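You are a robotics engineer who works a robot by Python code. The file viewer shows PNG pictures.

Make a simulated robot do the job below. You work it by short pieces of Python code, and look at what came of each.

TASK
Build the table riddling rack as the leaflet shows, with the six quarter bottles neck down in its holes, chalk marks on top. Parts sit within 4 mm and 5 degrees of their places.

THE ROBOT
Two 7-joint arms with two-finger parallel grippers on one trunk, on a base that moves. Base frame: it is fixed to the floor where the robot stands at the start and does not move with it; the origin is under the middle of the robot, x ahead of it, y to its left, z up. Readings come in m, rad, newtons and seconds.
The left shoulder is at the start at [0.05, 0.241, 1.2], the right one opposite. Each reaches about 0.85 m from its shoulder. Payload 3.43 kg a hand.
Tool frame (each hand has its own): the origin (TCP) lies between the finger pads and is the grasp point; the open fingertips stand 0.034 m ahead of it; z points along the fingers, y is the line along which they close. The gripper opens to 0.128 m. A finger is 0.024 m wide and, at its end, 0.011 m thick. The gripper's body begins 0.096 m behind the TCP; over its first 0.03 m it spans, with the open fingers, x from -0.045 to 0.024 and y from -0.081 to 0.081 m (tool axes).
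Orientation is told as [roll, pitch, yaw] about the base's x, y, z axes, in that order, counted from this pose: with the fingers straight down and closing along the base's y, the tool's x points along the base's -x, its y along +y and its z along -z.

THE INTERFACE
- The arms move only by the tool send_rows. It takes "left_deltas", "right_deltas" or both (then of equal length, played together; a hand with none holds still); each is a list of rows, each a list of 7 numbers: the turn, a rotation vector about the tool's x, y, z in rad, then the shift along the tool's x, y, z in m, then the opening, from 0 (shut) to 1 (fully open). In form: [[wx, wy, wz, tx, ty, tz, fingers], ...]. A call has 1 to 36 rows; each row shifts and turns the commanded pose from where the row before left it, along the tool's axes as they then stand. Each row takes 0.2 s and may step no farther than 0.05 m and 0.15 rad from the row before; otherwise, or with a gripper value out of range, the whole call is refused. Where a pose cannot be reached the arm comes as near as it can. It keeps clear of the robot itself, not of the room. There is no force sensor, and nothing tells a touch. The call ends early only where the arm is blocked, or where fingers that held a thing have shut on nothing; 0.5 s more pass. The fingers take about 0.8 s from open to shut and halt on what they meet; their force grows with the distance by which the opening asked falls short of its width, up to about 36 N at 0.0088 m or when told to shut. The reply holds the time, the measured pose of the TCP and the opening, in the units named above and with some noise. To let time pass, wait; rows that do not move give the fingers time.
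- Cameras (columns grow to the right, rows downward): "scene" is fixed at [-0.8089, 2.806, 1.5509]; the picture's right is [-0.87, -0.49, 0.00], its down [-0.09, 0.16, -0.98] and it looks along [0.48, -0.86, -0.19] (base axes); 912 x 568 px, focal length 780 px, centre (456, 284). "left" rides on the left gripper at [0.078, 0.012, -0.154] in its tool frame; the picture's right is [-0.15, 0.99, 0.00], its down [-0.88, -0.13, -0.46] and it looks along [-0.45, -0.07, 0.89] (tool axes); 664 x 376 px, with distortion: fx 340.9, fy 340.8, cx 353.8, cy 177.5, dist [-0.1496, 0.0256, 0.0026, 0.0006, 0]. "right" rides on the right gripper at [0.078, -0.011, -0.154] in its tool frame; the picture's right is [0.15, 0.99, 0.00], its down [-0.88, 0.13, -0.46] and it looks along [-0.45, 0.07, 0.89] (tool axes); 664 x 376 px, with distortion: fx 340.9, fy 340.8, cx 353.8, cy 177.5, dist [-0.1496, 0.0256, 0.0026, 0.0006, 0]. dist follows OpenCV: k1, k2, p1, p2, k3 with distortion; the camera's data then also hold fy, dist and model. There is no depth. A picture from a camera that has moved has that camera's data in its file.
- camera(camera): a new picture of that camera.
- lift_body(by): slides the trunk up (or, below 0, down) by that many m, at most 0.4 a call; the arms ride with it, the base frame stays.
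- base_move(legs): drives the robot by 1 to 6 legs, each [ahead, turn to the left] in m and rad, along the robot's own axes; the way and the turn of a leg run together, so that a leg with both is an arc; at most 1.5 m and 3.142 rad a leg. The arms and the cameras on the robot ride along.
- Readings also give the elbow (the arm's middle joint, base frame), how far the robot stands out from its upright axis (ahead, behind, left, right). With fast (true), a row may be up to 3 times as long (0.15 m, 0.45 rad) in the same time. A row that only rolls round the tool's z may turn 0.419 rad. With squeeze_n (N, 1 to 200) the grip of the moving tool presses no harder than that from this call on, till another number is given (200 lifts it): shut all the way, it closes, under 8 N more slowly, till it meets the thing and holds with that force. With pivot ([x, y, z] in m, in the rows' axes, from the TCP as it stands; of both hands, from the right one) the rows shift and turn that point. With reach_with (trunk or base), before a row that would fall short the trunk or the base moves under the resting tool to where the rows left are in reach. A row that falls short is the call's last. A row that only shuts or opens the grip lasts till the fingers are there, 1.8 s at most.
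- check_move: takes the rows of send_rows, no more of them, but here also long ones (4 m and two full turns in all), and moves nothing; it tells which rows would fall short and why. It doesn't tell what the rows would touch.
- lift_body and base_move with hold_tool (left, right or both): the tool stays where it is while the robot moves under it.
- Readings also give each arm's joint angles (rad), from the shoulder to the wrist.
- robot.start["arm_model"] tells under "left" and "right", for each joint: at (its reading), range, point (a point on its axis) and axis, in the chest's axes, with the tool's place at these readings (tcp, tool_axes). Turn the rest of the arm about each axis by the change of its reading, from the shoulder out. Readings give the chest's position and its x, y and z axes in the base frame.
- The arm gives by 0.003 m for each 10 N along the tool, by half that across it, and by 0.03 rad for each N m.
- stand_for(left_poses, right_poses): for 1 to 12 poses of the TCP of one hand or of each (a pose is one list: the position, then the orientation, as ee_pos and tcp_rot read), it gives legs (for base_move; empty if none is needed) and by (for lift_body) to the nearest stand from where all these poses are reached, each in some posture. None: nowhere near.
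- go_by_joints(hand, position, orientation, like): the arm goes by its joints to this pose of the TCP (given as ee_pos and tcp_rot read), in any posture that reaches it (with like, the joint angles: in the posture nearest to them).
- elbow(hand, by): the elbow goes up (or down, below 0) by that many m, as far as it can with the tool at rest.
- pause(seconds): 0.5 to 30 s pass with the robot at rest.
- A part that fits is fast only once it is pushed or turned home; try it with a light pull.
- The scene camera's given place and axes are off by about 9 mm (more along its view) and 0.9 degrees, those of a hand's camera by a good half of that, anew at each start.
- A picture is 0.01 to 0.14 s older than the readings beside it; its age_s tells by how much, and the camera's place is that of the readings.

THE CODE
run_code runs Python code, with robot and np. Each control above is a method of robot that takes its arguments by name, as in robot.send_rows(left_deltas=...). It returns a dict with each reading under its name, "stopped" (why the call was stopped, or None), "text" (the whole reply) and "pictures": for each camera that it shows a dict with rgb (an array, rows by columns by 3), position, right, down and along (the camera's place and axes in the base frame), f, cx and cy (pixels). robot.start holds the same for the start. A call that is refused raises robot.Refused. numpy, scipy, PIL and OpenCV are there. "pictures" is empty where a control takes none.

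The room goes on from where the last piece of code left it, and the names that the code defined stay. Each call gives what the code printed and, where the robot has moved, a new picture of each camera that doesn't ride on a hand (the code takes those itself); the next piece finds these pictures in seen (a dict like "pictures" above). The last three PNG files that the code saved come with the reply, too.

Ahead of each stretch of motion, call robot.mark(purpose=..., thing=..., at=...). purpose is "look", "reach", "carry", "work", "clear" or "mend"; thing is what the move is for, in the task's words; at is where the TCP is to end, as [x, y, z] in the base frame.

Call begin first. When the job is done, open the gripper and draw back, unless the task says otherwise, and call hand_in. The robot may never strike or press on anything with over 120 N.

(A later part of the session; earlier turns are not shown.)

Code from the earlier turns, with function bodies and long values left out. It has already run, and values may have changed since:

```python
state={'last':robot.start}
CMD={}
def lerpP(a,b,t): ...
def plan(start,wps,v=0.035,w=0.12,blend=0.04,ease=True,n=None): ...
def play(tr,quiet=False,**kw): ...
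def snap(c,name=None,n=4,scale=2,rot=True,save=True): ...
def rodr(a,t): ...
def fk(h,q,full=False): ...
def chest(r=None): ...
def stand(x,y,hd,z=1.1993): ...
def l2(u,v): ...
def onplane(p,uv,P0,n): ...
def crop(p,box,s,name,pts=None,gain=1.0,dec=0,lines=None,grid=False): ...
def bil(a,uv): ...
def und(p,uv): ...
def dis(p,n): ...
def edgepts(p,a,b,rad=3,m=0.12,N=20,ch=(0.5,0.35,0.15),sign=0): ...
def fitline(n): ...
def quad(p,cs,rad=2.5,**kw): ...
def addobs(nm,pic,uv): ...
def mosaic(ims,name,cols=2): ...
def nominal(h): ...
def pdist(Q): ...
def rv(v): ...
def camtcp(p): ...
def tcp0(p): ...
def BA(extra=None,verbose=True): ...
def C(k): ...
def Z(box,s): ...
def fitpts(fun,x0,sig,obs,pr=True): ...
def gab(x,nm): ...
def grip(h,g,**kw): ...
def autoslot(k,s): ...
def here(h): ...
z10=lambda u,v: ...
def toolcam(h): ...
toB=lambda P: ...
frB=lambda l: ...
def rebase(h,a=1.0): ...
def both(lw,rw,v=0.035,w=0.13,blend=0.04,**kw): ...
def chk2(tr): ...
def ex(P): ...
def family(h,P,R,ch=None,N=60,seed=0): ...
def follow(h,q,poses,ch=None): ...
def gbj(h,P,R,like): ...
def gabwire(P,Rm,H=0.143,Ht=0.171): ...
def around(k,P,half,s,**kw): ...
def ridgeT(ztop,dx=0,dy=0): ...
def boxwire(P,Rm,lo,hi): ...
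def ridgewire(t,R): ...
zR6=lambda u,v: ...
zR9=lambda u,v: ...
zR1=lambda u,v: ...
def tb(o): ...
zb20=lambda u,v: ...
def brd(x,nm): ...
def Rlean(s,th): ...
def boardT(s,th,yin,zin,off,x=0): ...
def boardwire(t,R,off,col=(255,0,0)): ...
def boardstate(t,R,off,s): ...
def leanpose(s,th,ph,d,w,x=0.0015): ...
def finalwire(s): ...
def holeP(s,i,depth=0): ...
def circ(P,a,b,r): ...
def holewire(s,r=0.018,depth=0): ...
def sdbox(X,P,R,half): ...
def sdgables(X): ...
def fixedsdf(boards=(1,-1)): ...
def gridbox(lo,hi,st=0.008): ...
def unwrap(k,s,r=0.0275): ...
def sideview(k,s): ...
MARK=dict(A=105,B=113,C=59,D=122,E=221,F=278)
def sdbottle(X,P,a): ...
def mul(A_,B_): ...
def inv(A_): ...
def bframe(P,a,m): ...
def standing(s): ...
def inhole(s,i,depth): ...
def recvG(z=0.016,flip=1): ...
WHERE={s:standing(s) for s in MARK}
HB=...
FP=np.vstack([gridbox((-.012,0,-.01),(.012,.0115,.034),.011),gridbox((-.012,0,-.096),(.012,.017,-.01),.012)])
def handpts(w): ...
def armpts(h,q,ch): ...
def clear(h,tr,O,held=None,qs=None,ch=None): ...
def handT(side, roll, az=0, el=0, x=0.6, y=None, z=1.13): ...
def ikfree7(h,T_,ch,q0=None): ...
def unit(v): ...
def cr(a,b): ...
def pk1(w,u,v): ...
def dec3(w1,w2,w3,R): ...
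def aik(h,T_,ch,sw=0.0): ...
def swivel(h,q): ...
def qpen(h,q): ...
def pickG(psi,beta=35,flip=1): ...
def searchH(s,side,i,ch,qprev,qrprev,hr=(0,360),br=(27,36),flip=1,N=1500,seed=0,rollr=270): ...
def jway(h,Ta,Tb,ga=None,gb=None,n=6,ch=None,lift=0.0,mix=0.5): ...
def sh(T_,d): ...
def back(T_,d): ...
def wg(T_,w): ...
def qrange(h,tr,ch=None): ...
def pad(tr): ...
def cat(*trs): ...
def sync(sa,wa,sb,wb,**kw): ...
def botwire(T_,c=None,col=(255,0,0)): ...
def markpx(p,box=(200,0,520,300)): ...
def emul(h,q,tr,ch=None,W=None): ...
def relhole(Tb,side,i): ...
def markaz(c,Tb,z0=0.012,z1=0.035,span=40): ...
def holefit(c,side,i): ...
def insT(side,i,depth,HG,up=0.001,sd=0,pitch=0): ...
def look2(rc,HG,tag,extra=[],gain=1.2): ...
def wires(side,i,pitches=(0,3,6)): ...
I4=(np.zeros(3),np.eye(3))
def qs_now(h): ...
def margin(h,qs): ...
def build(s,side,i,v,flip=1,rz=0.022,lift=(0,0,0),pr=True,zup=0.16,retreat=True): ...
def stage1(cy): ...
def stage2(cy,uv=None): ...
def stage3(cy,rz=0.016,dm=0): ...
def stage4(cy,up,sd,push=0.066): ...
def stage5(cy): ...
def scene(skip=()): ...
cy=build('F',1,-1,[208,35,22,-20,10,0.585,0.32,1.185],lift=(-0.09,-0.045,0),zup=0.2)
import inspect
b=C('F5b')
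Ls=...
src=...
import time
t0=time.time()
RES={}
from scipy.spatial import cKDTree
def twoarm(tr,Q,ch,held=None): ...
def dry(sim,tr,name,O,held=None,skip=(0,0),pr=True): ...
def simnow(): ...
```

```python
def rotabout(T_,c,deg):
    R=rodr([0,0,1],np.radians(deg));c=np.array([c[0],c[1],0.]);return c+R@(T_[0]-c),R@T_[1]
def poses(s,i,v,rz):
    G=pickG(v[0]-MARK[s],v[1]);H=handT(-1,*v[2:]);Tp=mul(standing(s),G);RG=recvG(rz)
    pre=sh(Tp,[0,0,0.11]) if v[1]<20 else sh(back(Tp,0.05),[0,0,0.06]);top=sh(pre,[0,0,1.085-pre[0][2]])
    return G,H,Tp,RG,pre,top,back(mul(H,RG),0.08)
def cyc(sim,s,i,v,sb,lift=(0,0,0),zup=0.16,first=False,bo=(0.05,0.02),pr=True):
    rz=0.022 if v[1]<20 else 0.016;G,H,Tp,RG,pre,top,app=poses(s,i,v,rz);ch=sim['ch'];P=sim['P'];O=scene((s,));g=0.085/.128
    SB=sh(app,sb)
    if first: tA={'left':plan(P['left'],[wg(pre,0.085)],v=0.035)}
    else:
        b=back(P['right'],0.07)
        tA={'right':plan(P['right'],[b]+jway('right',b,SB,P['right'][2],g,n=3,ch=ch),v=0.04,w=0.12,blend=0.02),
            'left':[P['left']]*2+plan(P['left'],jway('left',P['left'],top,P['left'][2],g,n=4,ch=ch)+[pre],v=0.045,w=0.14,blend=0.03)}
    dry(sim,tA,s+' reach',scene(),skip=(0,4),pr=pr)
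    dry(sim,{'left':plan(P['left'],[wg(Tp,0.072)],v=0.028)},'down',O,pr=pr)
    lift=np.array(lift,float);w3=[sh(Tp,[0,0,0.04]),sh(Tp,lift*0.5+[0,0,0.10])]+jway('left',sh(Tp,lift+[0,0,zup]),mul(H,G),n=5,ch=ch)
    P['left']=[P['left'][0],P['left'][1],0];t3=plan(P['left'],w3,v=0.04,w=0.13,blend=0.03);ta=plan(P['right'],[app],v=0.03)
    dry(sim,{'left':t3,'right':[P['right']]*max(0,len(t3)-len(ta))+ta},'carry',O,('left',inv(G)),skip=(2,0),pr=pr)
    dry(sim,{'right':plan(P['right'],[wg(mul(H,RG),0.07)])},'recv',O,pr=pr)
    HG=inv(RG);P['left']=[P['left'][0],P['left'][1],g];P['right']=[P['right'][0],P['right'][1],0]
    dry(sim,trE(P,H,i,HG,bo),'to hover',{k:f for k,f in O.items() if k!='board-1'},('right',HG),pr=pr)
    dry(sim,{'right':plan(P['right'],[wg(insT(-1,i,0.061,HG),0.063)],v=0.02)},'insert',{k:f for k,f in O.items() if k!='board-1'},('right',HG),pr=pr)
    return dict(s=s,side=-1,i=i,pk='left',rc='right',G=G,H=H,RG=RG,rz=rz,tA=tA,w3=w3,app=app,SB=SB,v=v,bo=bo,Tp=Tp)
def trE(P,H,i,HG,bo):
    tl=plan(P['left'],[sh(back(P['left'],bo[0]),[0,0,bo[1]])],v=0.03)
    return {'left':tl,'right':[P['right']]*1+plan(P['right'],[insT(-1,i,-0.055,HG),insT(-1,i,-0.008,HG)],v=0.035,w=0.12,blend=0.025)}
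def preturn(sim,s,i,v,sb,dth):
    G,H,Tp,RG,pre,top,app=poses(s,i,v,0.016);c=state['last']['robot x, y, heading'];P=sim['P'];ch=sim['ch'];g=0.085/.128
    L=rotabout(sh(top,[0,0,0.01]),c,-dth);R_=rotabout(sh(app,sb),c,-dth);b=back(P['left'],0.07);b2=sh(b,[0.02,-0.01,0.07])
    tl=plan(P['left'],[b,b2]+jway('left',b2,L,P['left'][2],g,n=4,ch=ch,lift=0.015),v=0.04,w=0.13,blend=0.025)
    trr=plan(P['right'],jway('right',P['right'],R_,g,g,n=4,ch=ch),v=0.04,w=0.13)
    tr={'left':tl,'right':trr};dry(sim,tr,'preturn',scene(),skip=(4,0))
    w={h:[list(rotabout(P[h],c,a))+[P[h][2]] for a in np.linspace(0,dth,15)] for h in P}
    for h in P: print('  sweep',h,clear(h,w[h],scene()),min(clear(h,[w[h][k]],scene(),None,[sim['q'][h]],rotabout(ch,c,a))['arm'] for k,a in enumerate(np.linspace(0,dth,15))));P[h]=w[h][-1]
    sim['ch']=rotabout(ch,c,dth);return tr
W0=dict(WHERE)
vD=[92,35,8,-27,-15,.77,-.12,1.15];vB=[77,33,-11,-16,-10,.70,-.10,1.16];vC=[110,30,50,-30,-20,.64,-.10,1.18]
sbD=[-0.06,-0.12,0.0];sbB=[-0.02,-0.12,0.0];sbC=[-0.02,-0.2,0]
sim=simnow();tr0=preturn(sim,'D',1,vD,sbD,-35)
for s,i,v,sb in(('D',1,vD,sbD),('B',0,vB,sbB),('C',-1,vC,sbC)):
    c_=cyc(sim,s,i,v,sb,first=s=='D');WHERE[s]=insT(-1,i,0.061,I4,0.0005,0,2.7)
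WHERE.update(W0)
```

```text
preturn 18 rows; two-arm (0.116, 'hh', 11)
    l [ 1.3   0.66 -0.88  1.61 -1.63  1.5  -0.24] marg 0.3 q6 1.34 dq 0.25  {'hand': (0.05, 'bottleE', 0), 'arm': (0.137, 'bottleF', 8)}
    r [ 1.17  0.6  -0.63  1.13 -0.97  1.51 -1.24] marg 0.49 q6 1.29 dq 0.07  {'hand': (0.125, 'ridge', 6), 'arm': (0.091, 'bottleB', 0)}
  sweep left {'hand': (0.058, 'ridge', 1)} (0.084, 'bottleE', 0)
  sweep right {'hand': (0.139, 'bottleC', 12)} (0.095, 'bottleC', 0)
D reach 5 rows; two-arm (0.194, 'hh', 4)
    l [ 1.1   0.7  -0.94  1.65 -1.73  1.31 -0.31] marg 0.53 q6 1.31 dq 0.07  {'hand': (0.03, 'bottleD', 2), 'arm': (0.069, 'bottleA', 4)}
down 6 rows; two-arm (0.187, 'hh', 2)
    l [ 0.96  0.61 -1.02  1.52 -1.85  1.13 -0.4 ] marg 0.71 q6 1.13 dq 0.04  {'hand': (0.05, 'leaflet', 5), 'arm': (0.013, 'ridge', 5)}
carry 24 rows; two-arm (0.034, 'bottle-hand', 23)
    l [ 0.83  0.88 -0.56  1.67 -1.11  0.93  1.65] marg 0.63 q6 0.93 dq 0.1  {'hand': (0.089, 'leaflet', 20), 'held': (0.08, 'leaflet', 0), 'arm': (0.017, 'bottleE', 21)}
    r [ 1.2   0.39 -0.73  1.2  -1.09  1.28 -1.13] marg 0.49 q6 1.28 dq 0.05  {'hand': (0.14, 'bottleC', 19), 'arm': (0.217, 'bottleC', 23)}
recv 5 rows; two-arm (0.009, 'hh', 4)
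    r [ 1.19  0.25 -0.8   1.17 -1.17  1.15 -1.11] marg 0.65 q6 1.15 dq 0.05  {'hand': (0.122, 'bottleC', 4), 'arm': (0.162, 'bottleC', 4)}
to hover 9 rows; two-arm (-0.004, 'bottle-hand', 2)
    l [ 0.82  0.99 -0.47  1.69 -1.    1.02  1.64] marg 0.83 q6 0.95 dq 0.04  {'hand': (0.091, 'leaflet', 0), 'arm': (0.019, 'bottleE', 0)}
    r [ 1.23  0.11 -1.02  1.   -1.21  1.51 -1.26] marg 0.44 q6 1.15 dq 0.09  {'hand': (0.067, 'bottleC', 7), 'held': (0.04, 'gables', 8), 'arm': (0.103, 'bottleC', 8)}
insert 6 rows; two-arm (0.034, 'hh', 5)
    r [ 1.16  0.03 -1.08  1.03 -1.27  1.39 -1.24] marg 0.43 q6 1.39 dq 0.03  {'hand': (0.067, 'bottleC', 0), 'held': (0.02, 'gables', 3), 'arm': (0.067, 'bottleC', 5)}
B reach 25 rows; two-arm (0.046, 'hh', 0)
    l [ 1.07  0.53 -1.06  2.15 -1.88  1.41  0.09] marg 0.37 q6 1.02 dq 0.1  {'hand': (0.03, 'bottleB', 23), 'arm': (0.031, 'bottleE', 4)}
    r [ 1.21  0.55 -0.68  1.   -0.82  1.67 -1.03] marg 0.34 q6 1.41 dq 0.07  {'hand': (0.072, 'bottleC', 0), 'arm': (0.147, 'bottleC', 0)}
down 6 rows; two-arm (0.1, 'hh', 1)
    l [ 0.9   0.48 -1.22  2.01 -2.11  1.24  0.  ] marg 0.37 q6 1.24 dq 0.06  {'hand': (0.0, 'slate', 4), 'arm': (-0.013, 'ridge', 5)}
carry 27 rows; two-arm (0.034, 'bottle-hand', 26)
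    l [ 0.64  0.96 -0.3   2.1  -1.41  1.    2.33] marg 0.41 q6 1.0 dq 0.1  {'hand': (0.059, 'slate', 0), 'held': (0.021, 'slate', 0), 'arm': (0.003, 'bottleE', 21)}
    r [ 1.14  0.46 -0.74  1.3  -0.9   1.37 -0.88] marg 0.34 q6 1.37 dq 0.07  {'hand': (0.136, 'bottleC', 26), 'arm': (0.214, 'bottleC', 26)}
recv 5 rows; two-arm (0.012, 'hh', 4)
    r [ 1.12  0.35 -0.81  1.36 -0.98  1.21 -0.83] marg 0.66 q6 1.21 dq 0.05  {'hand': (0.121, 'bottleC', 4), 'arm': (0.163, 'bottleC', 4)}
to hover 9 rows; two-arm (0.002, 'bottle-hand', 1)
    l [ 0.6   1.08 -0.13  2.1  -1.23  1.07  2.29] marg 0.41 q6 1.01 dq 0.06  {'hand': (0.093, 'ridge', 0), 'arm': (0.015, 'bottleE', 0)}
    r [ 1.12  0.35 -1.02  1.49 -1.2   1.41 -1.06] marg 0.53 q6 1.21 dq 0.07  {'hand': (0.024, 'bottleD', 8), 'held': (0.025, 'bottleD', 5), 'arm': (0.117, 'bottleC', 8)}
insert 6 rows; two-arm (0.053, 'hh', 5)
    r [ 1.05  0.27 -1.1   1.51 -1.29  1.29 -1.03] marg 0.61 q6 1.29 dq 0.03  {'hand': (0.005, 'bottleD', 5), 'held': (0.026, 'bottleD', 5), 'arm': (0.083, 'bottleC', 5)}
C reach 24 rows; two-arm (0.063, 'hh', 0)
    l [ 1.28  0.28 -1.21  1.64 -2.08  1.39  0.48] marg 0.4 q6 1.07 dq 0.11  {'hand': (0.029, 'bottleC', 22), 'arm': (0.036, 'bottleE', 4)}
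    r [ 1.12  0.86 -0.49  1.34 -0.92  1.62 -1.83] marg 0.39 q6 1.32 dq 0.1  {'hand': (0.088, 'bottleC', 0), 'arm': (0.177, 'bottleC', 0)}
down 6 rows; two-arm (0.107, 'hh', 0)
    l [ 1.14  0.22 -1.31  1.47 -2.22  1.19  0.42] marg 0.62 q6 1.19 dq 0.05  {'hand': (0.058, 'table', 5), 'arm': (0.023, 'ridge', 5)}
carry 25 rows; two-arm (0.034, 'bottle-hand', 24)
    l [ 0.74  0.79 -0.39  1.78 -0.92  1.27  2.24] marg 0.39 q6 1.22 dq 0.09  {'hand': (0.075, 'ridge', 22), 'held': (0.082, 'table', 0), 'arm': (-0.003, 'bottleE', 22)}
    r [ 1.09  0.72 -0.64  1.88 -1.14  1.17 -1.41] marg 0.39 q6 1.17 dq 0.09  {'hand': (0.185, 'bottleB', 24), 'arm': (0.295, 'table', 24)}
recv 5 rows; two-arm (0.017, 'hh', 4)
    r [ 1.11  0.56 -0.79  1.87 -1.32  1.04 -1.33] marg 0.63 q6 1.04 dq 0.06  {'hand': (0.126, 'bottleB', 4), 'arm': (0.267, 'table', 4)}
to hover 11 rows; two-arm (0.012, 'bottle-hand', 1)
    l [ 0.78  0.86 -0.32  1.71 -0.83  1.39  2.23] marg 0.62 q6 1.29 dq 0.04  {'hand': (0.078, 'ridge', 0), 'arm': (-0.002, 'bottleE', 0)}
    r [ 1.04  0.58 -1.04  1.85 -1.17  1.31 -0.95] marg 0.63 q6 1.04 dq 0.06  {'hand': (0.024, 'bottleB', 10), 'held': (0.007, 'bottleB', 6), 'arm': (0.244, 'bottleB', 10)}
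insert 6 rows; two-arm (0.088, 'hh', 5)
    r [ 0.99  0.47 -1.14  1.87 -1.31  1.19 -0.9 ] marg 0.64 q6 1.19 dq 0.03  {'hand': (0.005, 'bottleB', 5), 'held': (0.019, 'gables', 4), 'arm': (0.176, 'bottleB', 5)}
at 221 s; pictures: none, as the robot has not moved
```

```python
def trE(P,H,i,HG,bo):
    tl=plan(P['left'],[sh(back(P['left'],bo[0]),[0,0,bo[1]])],v=0.03);hv=insT(-1,i,-0.055,HG)
    m=lerpP(P['right'],[hv[0],hv[1],P['right'][2]],0.12);m=sh(back(m,0.012),[0,0,-0.02])
    return {'left':tl,'right':[P['right']]*1+plan(P['right'],[m,hv,insT(-1,i,-0.008,HG)],v=0.035,w=0.12,blend=0.025)}
def preturn(sim,s,i,v,sb,dth,sw=0.0):
    G,H,Tp,RG,pre,top,app=poses(s,i,v,0.016);c=state['last']['robot x, y, heading'];P=sim['P'];ch=sim['ch'];g=0.085/.128
    L=rotabout(sh(top,[0,0,0.02]),c,-dth);R_=rotabout(sh(app,sb),c,-dth);b=back(P['left'],0.07);b2=sh(back(P['left'],0.08),[0.02,-0.01,0.10])
    tl,trr=sync(P['left'],[b,wg(b2,0.085)],P['right'],jway('right',P['right'],R_,g,g,n=4,ch=ch),v=0.04,w=0.13,blend=0.025)
    tr={'left':tl,'right':trr};dry(sim,tr,'preturn',scene(),skip=(4,0))
    qa,qb=sim['q']['left'],aik('left',L,ch,sw);qs=np.linspace(qa,qb,15);tj=[[ch[0]+ch[1]@fk('left',q)[0],ch[1]@fk('left',q)[1],g] for q in qs]
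    print('  joints',qb.round(2),clear('left',tj,scene(),None,qs,ch),twoarm({'left':tj,'right':[P['right']]*15},{'left':qs,'right':[sim['q']['right']]*15},ch));print(np.array([t[0] for t in tj])[::2].round(2))
    sim['q']['left']=qb;P['left']=[L[0],L[1],g]
    w={h:[list(rotabout(P[h],c,a))+[P[h][2]] for a in np.linspace(0,dth,15)] for h in P}
    for h in P: print('  sweep',h,clear(h,w[h],scene()),min(clear(h,[w[h][k]],scene(),None,[sim['q'][h]],rotabout(ch,c,a))['arm'] for k,a in enumerate(np.linspace(0,dth,15))));P[h]=w[h][-1]
    sim['ch']=rotabout(ch,c,dth);return tr,L,qb
vD=[92,35,8,-22,-15,.75,-.11,1.16];vB=[115,33,25,-14,-12,.68,-.11,1.17];vC=[100,30,40,-25,-18,.60,-.11,1.18]
sbD=[-0.02,-0.04,0.0];sbB=[-0.02,-0.09,0.0];sbC=[-0.02,-0.15,0]
sim=simnow();tr0=preturn(sim,'D',1,vD,sbD,-35)
for s,i,v,sb in(('D',1,vD,sbD),('B',0,vB,sbB),('C',-1,vC,sbC)):
    c_=cyc(sim,s,i,v,sb,first=s=='D',bo=(0.06,0.02));WHERE[s]=insT(-1,i,0.061,I4,0.0005,0,2.7)
WHERE.update(W0)
```

```text
preturn 18 rows; two-arm (0.203, 'hh', 0)
    l [ 0.77  1.42 -0.5   1.59 -0.67  1.73 -1.32] marg 0.28 q6 1.32 dq 0.04  {'hand': (0.004, 'bottleF', 0), 'arm': (0.211, 'bottleF', 0)}
    r [ 1.2   0.45 -0.68  1.18 -1.02  1.44 -1.17] marg 0.57 q6 1.29 dq 0.07  {'hand': (0.126, 'ridge', 8), 'arm': (0.086, 'bottleC', 16)}
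  joints [ 1.79  0.79 -1.57  1.6  -1.24  1.13 -0.29] {'hand': (0.048, 'bottleA', 5), 'arm': (0.2, 'bottleF', 10)} (0.113, 'hh', 14)
[[0.54 0.47 1.12]
 [0.57 0.44 1.11]
 [0.61 0.42 1.1 ]
 [0.64 0.39 1.09]
 [0.68 0.36 1.09]
 [0.7  0.33 1.09]
 [0.73 0.3  1.1 ]
 [0.76 0.28 1.1 ]]
  sweep left {'hand': (0.068, 'ridge', 1)} (0.173, 'bottleF', 0)
  sweep right {'hand': (0.149, 'bottleC', 10)} (0.086, 'bottleC', 0)
D reach 6 rows; two-arm (0.111, 'hh', 5)
    l [ 1.61  0.81 -1.66  1.65 -1.37  0.92 -0.32] marg 0.86 q6 0.92 dq 0.05  {'hand': (0.029, 'bottleD', 3), 'arm': (0.143, 'ridge', 5)}
down 6 rows; two-arm (0.109, 'hh', 1)
    l [ 1.43  0.68 -1.73  1.52 -1.46  0.73 -0.35] marg 0.84 q6 0.73 dq 0.05  {'hand': (0.05, 'leaflet', 5), 'arm': (0.069, 'ridge', 5)}
carry 24 rows; two-arm (0.034, 'bottle-hand', 23)
    l [ 1.58  1.22 -1.6   1.89 -0.49  0.46  1.35] marg 0.62 q6 0.46 dq 0.09  {'hand': (0.084, 'ridge', 21), 'held': (0.081, 'leaflet', 0), 'arm': (0.129, 'ridge', 0)}
    r [ 1.22  0.37 -0.72  1.18 -1.06  1.37 -1.15] marg 0.57 q6 1.37 dq 0.03  {'hand': (0.154, 'bottleC', 23), 'arm': (0.222, 'bottleC', 23)}
recv 5 rows; two-arm (0.009, 'hh', 4)
    r [ 1.2   0.25 -0.79  1.19 -1.14  1.23 -1.12] marg 0.65 q6 1.23 dq 0.04  {'hand': (0.133, 'bottleC', 4), 'arm': (0.17, 'bottleC', 4)}
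to hover 9 rows; two-arm (0.002, 'bottle-hand', 1)
    l [ 1.64  1.38 -1.56  1.92 -0.47  0.62  1.38] marg 0.6 q6 0.48 dq 0.05  {'hand': (0.087, 'ridge', 0), 'arm': (0.14, 'bottleF', 0)}
    r [ 1.23  0.11 -1.01  1.   -1.22  1.51 -1.26] marg 0.44 q6 1.23 dq 0.08  {'hand': (0.067, 'bottleC', 7), 'held': (0.04, 'gables', 8), 'arm': (0.103, 'bottleC', 8)}
insert 6 rows; two-arm (0.045, 'hh', 5)
    r [ 1.16  0.03 -1.07  1.03 -1.28  1.39 -1.24] marg 0.43 q6 1.39 dq 0.03  {'hand': (0.067, 'bottleC', 0), 'held': (0.02, 'gables', 3), 'arm': (0.067, 'bottleC', 5)}
B reach 23 rows; two-arm (0.057, 'hh', 0)
    l [ 1.94  0.34 -1.9   2.32 -2.07  1.06  1.48] marg 0.19 q6 0.62 dq 0.21  {'hand': (0.03, 'bottleB', 21), 'arm': (0.144, 'bottleF', 0)}
    r [ 1.17  0.55 -0.59  1.13 -0.88  1.68 -1.55] marg 0.33 q6 1.41 dq 0.07  {'hand': (0.076, 'bottleC', 0), 'arm': (0.149, 'bottleC', 0)}
down 6 rows; two-arm (0.1, 'hh', 1)
    l [ 1.69  0.23 -2.07  2.15 -2.39  1.01  1.56] marg 0.2 q6 1.01 dq 0.08  {'hand': (0.017, 'slate', 5), 'arm': (0.132, 'board-1', 5)}
carry 24 rows; two-arm (0.034, 'bottle-hand', 23)
    l [ 1.78  1.32 -1.69  2.2  -0.96  0.42  2.18] marg 0.3 q6 0.42 dq 0.18  {'hand': (0.068, 'slate', 0), 'held': (0.021, 'slate', 0), 'arm': (0.151, 'bottleF', 21)}
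    r [ 1.13  0.45 -0.65  1.32 -0.95  1.47 -1.45] marg 0.33 q6 1.47 dq 0.05  {'hand': (0.159, 'bottleC', 23), 'arm': (0.235, 'bottleC', 23)}
recv 5 rows; two-arm (0.008, 'hh', 4)
    r [ 1.1   0.35 -0.72  1.41 -1.04  1.31 -1.39] marg 0.56 q6 1.31 dq 0.05  {'hand': (0.136, 'bottleC', 4), 'arm': (0.183, 'bottleC', 4)}
to hover 10 rows; two-arm (0.007, 'bottle-hand', 1)
    l [ 1.84  1.5  -1.59  2.2  -0.78  0.62  2.08] marg 0.31 q6 0.44 dq 0.07  {'hand': (0.097, 'ridge', 0), 'arm': (0.15, 'bottleF', 2)}
    r [ 1.11  0.35 -1.02  1.49 -1.2   1.41 -1.06] marg 0.54 q6 1.31 dq 0.06  {'hand': (0.024, 'bottleD', 9), 'held': (0.025, 'bottleD', 5), 'arm': (0.117, 'bottleC', 9)}
insert 6 rows; two-arm (0.056, 'hh', 5)
    r [ 1.05  0.27 -1.09  1.51 -1.3   1.3  -1.03] marg 0.6 q6 1.3 dq 0.03  {'hand': (0.005, 'bottleD', 5), 'held': (0.026, 'bottleD', 5), 'arm': (0.083, 'bottleC', 5)}
C reach 26 rows; two-arm (0.064, 'hh', 0)
    l [ 1.71  0.35 -1.75  1.59 -1.61  0.94  0.33] marg 0.31 q6 0.62 dq 0.12  {'hand': (0.03, 'bottleC', 24), 'arm': (0.15, 'bottleF', 0)}
    r [ 1.01  0.92 -0.45  1.52 -0.81  1.58 -1.64] marg 0.43 q6 1.32 dq 0.09  {'hand': (0.093, 'bottleC', 0), 'arm': (0.183, 'bottleC', 0)}
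down 6 rows; two-arm (0.092, 'hh', 0)
    l [ 1.53  0.24 -1.84  1.43 -1.74  0.78  0.33] marg 0.64 q6 0.78 dq 0.04  {'hand': (0.058, 'table', 5), 'arm': (0.066, 'bottleD', 5)}
carry 27 rows; two-arm (0.034, 'bottle-hand', 26)
    l [ 1.54  1.23 -1.51  2.05 -0.35  0.72  1.88] marg 0.46 q6 0.72 dq 0.09  {'hand': (0.084, 'ridge', 24), 'held': (0.079, 'table', 0), 'arm': (0.132, 'bottleD', 0)}
    r [ 1.02  0.8  -0.58  1.9  -0.99  1.21 -1.35] marg 0.43 q6 1.21 dq 0.07  {'hand': (0.2, 'bottleB', 26), 'arm': (0.303, 'table', 26)}
recv 5 rows; two-arm (0.014, 'hh', 4)
    r [ 1.04  0.65 -0.73  1.95 -1.17  1.07 -1.26] marg 0.57 q6 1.07 dq 0.06  {'hand': (0.137, 'bottleB', 4), 'arm': (0.272, 'table', 4)}
to hover 10 rows; two-arm (0.014, 'bottle-hand', 1)
    l [ 1.59  1.35 -1.46  1.99 -0.3   0.93  1.89] marg 0.46 q6 0.75 dq 0.07  {'hand': (0.086, 'ridge', 0), 'arm': (0.138, 'bottleF', 0)}
    r [ 1.04  0.57 -1.03  1.85 -1.17  1.31 -0.95] marg 0.57 q6 1.07 dq 0.06  {'hand': (0.024, 'bottleB', 9), 'held': (0.016, 'bottleB', 5), 'arm': (0.244, 'bottleB', 9)}
insert 6 rows; two-arm (0.069, 'hh', 5)
    r [ 0.99  0.47 -1.13  1.87 -1.31  1.19 -0.9 ] marg 0.64 q6 1.19 dq 0.03  {'hand': (0.005, 'bottleB', 5), 'held': (0.019, 'gables', 4), 'arm': (0.176, 'bottleB', 5)}
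at 221 s; pictures: none, as the robot has not moved
```

```python
def trE(P,H,i,HG,bo):
    tl=plan(P['left'],[sh(back(P['left'],bo[0]),[0,0,bo[1]])],v=0.035);hv=insT(-1,i,-0.055,HG)
    m=lerpP(P['right'],[hv[0],hv[1],P['right'][2]],0.12);m=sh(back(m,0.012),[0,0,-0.01])
    return {'left':tl,'right':[P['right']]*2+plan(P['right'],[m,hv,insT(-1,i,-0.008,HG)],v=0.035,w=0.12,blend=0.025)}
exec(inspect.getsource(preturn).replace("[0,0,0.02]","[0,0,0.035]").replace("-0.01,0.10]","-0.02,0.12]"))
vD=[95,33,-8,-22,-15,.75,-.11,1.16];vB=[107,30,10,-14,-15,.68,-.12,1.17];vC=[92,30,33,-25,-18,.60,-.11,1.18]
sbD=[-0.02,-0.04,0.0];sbB=[-0.02,-0.08,0.0];sbC=[-0.02,-0.15,0]
sim=simnow();tr0,L0,qb0=preturn(sim,'D',1,vD,sbD,-35)
for s,i,v,sb in(('D',1,vD,sbD),('B',0,vB,sbB),('C',-1,vC,sbC)):
    c_=cyc(sim,s,i,v,sb,first=s=='D',bo=(0.08,0.0));WHERE[s]=insT(-1,i,0.061,I4,0.0005,0,2.7)
WHERE.update(W0)
chk2(tr0)
print([round(float(sdbottle(P[0]+handpts(P[2]*.128)@P[1].T,WHERE[s_][0],WHERE[s_][1][:,2]).min()),3) for s_ in 'FE' for P in tr0['left']])
```

```text
preturn 20 rows; two-arm (0.202, 'hh', 0)
    l [ 0.82  1.4  -0.48  1.62 -0.66  1.74 -1.24] marg 0.27 q6 1.32 dq 0.04  {'hand': (0.004, 'bottleF', 0), 'arm': (0.211, 'bottleF', 0)}
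    r [ 1.21  0.46 -0.71  1.18 -1.    1.42 -0.9 ] marg 0.57 q6 1.29 dq 0.07  {'hand': (0.128, 'ridge', 8), 'arm': (0.089, 'bottleC', 18)}
  joints [ 1.83  0.76 -1.56  1.6  -1.27  1.18 -0.2 ] {'hand': (0.069, 'bottleA', 5), 'arm': (0.207, 'bottleF', 9)} (0.107, 'hh', 14)
[[0.54 0.46 1.14]
 [0.57 0.43 1.13]
 [0.61 0.41 1.12]
 [0.64 0.38 1.11]
 [0.67 0.35 1.11]
 [0.7  0.32 1.11]
 [0.73 0.3  1.11]
 [0.76 0.28 1.12]]
  sweep left {'hand': (0.082, 'ridge', 1)} (0.177, 'ridge', 0)
  sweep right {'hand': (0.148, 'bottleD', 10)} (0.089, 'bottleC', 0)
D reach 6 rows; two-arm (0.099, 'hh', 4)
    l [ 1.63  0.79 -1.67  1.67 -1.43  0.94 -0.21] marg 0.84 q6 0.94 dq 0.06  {'hand': (0.03, 'bottleD', 3), 'arm': (0.148, 'ridge', 5)}
down 6 rows; two-arm (0.1, 'hh', 0)
    l [ 1.45  0.67 -1.74  1.54 -1.53  0.76 -0.23] marg 0.83 q6 0.76 dq 0.05  {'hand': (0.05, 'leaflet', 5), 'arm': (0.075, 'ridge', 5)}
carry 26 rows; two-arm (0.034, 'bottle-hand', 25)
    l [ 1.61  1.13 -1.59  1.69 -0.42  0.75  1.57] marg 0.82 q6 0.75 dq 0.08  {'hand': (0.089, 'ridge', 23), 'held': (0.079, 'table', 0), 'arm': (0.133, 'ridge', 0)}
    r [ 1.23  0.39 -0.74  1.18 -1.04  1.35 -0.88] marg 0.58 q6 1.35 dq 0.03  {'hand': (0.156, 'bottleC', 25), 'arm': (0.223, 'bottleC', 25)}
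recv 5 rows; two-arm (0.009, 'hh', 4)
    r [ 1.21  0.26 -0.81  1.19 -1.11  1.22 -0.85] marg 0.66 q6 1.22 dq 0.04  {'hand': (0.136, 'bottleC', 4), 'arm': (0.17, 'bottleC', 4)}
to hover 10 rows; two-arm (0.016, 'bottle-hand', 1)
    l [ 1.64  1.28 -1.56  1.66 -0.38  0.95  1.54] marg 0.82 q6 0.77 dq 0.06  {'hand': (0.089, 'ridge', 1), 'arm': (0.144, 'bottleF', 2)}
    r [ 1.23  0.1  -1.01  1.   -1.23  1.51 -1.26] marg 0.44 q6 1.22 dq 0.09  {'hand': (0.067, 'bottleC', 8), 'held': (0.04, 'gables', 9), 'arm': (0.103, 'bottleC', 9)}
insert 6 rows; two-arm (0.067, 'hh', 5)
    r [ 1.15  0.03 -1.06  1.03 -1.29  1.4  -1.24] marg 0.43 q6 1.4 dq 0.03  {'hand': (0.067, 'bottleC', 0), 'held': (0.02, 'gables', 3), 'arm': (0.067, 'bottleC', 5)}
B reach 25 rows; two-arm (0.079, 'hh', 0)
    l [ 1.86  0.42 -1.82  2.27 -1.95  1.05  1.16] marg 0.24 q6 0.95 dq 0.18  {'hand': (0.03, 'bottleB', 23), 'arm': (0.144, 'bottleF', 0)}
    r [ 1.22  0.56 -0.64  1.14 -0.89  1.68 -1.28] marg 0.33 q6 1.42 dq 0.07  {'hand': (0.079, 'bottleC', 0), 'arm': (0.152, 'bottleC', 0)}
down 6 rows; two-arm (0.088, 'hh', 0)
    l [ 1.62  0.31 -1.98  2.11 -2.27  0.97  1.24] marg 0.25 q6 0.97 dq 0.08  {'hand': (0.014, 'slate', 5), 'arm': (0.125, 'ridge', 5)}
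carry 25 rows; two-arm (0.034, 'bottle-hand', 24)
    l [ 1.6   1.28 -1.57  2.12 -0.66  0.42  1.93] marg 0.34 q6 0.42 dq 0.19  {'hand': (0.066, 'slate', 0), 'held': (0.021, 'slate', 0), 'arm': (0.141, 'bottleF', 22)}
    r [ 1.19  0.47 -0.69  1.29 -0.94  1.49 -1.18] marg 0.33 q6 1.49 dq 0.06  {'hand': (0.172, 'bottleC', 0), 'arm': (0.249, 'bottleC', 24)}
recv 5 rows; two-arm (0.008, 'hh', 4)
    r [ 1.14  0.38 -0.76  1.39 -1.03  1.33 -1.13] marg 0.53 q6 1.33 dq 0.05  {'hand': (0.147, 'bottleC', 4), 'arm': (0.195, 'bottleC', 4)}
to hover 9 rows; two-arm (0.016, 'bottle-hand', 1)
    l [ 1.58  1.52 -1.49  2.13 -0.48  0.64  1.78] marg 0.38 q6 0.44 dq 0.08  {'hand': (0.079, 'ridge', 1), 'arm': (0.141, 'bottleF', 0)}
    r [ 1.11  0.35 -1.01  1.49 -1.21  1.42 -1.06] marg 0.52 q6 1.33 dq 0.06  {'hand': (0.024, 'bottleD', 8), 'held': (0.026, 'bottleD', 8), 'arm': (0.117, 'bottleC', 8)}
insert 6 rows; two-arm (0.062, 'hh', 5)
    r [ 1.04  0.26 -1.08  1.51 -1.31  1.3  -1.03] marg 0.6 q6 1.3 dq 0.03  {'hand': (0.005, 'bottleD', 5), 'held': (0.026, 'bottleD', 5), 'arm': (0.083, 'bottleC', 5)}
C reach 27 rows; two-arm (0.073, 'hh', 0)
    l [ 1.62  0.36 -1.63  1.53 -1.57  1.01  0.08] marg 0.38 q6 0.64 dq 0.11  {'hand': (0.03, 'bottleC', 25), 'arm': (0.143, 'bottleF', 4)}
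    r [ 1.01  0.93 -0.46  1.52 -0.81  1.57 -1.52] marg 0.43 q6 1.33 dq 0.08  {'hand': (0.092, 'bottleC', 0), 'arm': (0.183, 'bottleC', 0)}
down 6 rows; two-arm (0.095, 'hh', 0)
    l [ 1.45  0.26 -1.72  1.37 -1.68  0.85  0.05] marg 0.66 q6 0.85 dq 0.04  {'hand': (0.058, 'table', 5), 'arm': (0.058, 'bottleD', 5)}
carry 27 rows; two-arm (0.034, 'bottle-hand', 26)
    l [ 1.46  1.23 -1.42  2.06 -0.4   0.72  1.91] marg 0.45 q6 0.72 dq 0.09  {'hand': (0.083, 'ridge', 24), 'held': (0.081, 'table', 0), 'arm': (0.125, 'bottleD', 0)}
    r [ 1.02  0.8  -0.59  1.9  -0.98  1.21 -1.23] marg 0.43 q6 1.21 dq 0.07  {'hand': (0.203, 'bottleB', 26), 'arm': (0.304, 'table', 26)}
recv 5 rows; two-arm (0.012, 'hh', 4)
    r [ 1.05  0.65 -0.73  1.95 -1.17  1.06 -1.14] marg 0.57 q6 1.06 dq 0.06  {'hand': (0.14, 'bottleB', 4), 'arm': (0.273, 'table', 4)}
to hover 11 rows; two-arm (0.016, 'bottle-hand', 1)
    l [ 1.46  1.4  -1.37  1.98 -0.3   0.97  1.83] marg 0.46 q6 0.75 dq 0.08  {'hand': (0.083, 'ridge', 0), 'arm': (0.133, 'bottleF', 0)}
    r [ 1.03  0.57 -1.02  1.85 -1.18  1.32 -0.95] marg 0.57 q6 1.06 dq 0.06  {'hand': (0.024, 'bottleB', 10), 'held': (0.019, 'bottleB', 6), 'arm': (0.244, 'bottleB', 10)}
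insert 6 rows; two-arm (0.085, 'hh', 5)
    r [ 0.98  0.47 -1.12  1.87 -1.32  1.2  -0.89] marg 0.64 q6 1.2 dq 0.03  {'hand': (0.005, 'bottleB', 5), 'held': (0.019, 'gables', 4), 'arm': (0.176, 'bottleB', 5)}
20 every row is in reach
[0.004, 0.004, 0.004, 0.004, 0.004, 0.004, 0.012, 0.021, 0.027, 0.033, 0.039, 0.045, 0.053, 0.061, 0.07, 0.079, 0.088, 0.098, 0.105, 0.108, 0.005, 0.006, 0.011, 0.011, 0.011, 0.011, 0.015, 0.022, 0.028, 0.032, 0.038, 0.044, 0.051, 0.059, 0.067, 0.076, 0.085, 0.094, 0.101, 0.105]
at 221 s; pictures: scene
```

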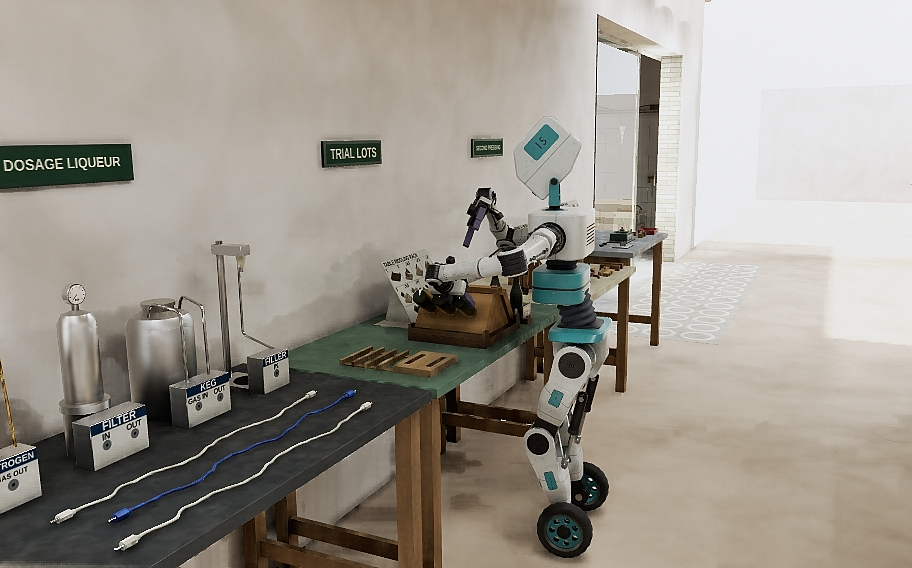

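```python
P=CMD;b=back(P['left'],0.07);b2=sh(back(P['left'],0.08),[0.02,-0.02,0.12])
tr={'left':plan(P['left'],[b,wg(b2,0.085)],v=0.02,w=0.13,blend=0.025),'right':tr0['right']}
robot.mark(purpose='clear',thing='quarter bottle',at=[float(x) for x in b2[0]])
r=play(tr)
snap('left','L50',save=False);c=C('L50');Ls=[]
for s_ in 'AEF': Ls+=botwire(WHERE[s_],c)
crop(c,(0,0,664,376),2.5,'a.png',lines=Ls,gain=1.2,dec=10)
if not r['stopped']:
    robot.mark(purpose='reach',thing='quarter bottle',at=[float(x) for x in poses('D',1,vD,0.016)[2][0]])
    r=gbj('left',L0[0],L0[1],qb0);print(r['text'])
```

```text
left pos [0.537  0.4554 1.1424] rpy [ 1.8 57.1 95.7] grip 0.0842 err mm [-0.7 -0.5  0.1] deg [-0.13 -0.2   0.03] q [ 0.84  1.41 -0.51  1.62 -0.65  1.73 -1.25]
right pos [0.7818 0.1174 1.1764] rpy [ -28.6   73.2 -103. ] grip 0.0855 err mm [ 0.7 -0.1 -0.2] deg [0.2  0.31 0.21] q [ 1.21  0.46 -0.7   1.17 -1.    1.43 -0.9 ]
left pos [0.7556 0.2792 1.1202] rpy [  0.2  33.  130.3] grip 0.0842 err mm [-0.2  0.2  0.2] deg [-0.13  0.15  0.17] q [ 1.84  0.76 -1.57  1.59 -1.26  1.18 -0.2 ]
clock: 227.4
left_ee_pos: [0.7556, 0.2792, 1.1202]
left_tcp_rot: [0.004, 0.576, 2.274]
left_grip_width: 0.0842
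left_joint angles: [1.836, 0.756, -1.574, 1.59, -1.258, 1.182, -0.201]
left_elbow: [0.4315, 0.5466, 1.2583]
right_ee_pos: [0.7821, 0.1178, 1.1763]
right_tcp_rot: [-0.492, 1.277, -1.789]
right_grip_width: 0.0855
right_joint angles: [1.211, 0.454, -0.695, 1.169, -1.004, 1.435, -0.902]
right_elbow: [0.6096, -0.2367, 1.1166]
trunk travel left (down, up): [-0.371, 0.031]
robot x, y, heading: [0.2285, 0.0666, 0.173]
stands out: [0.635, 0.28, 0.502, 0.438]
chest position: [0.2308, 0.0673, 1.2001]
chest axes: [[0.9852, 0.1714, 0.0], [-0.1714, 0.9852, 0.0], [0.0, 0.0, 1.0]]
at 227 s; pictures: scene, a.png
```

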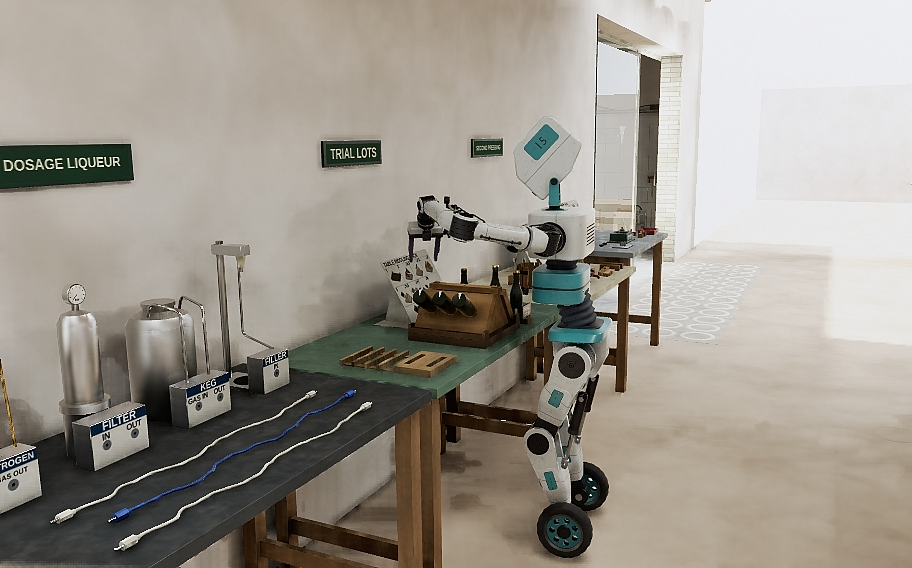

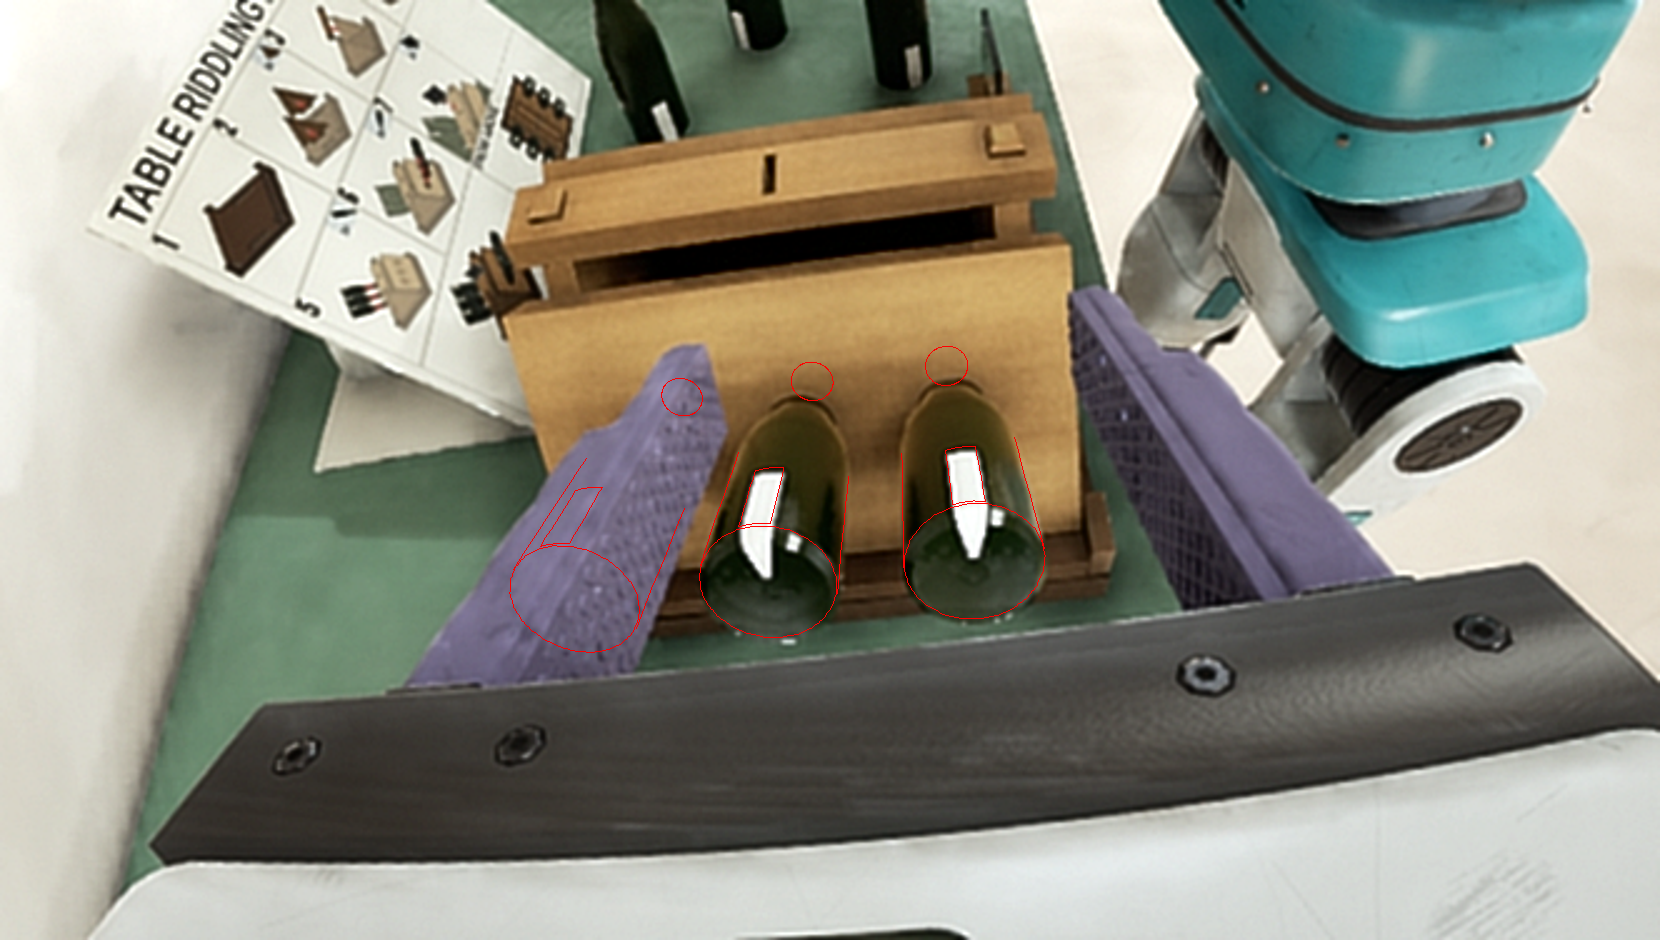

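```python
snap('left','L51',save=False);snap('right','R51',save=False)
r=robot.base_move(legs=[[0,float(np.radians(-35))]]);state['last']=r;print(r['text'])
rebase('left');rebase('right')
snap('left','L52',save=False);snap('right','R52',save=False)
ims=[]
for k in('L52','R52'):
    c=C(k);Ls=list(holewire(-1))
    for s_ in 'BCD': Ls+=botwire(WHERE[s_],c)
    ims.append(crop(c,(0,0,664,376),2.5,k[0]+'.png',lines=Ls,gain=1.2,dec=10 if k[0]=='L' else 0))
```

```text
clock: 229.6
left_ee_pos: [0.7842, -0.0565, 1.1206]
left_tcp_rot: [0.001, 0.578, 1.663]
left_grip_width: 0.0842
left_joint angles: [1.834, 0.756, -1.571, 1.588, -1.258, 1.183, -0.209]
left_elbow: [0.6698, 0.3474, 1.2632]
right_ee_pos: [0.7134, -0.203, 1.1768]
right_tcp_rot: [-0.491, 1.277, -2.393]
right_grip_width: 0.0855
right_joint angles: [1.21, 0.454, -0.695, 1.171, -1.004, 1.433, -0.901]
right_elbow: [0.3692, -0.3984, 1.1141]
trunk travel left (down, up): [-0.37, 0.031]
robot x, y, heading: [0.2283, 0.0664, -0.428]
stands out: [0.635, 0.28, 0.502, 0.437]
chest position: [0.2309, 0.0676, 1.2001]
chest axes: [[0.9084, -0.418, 0.0], [0.418, 0.9084, -0.0003], [0.0001, 0.0003, 1.0]]
at 230 s; pictures: scene, L.png, R.png
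```

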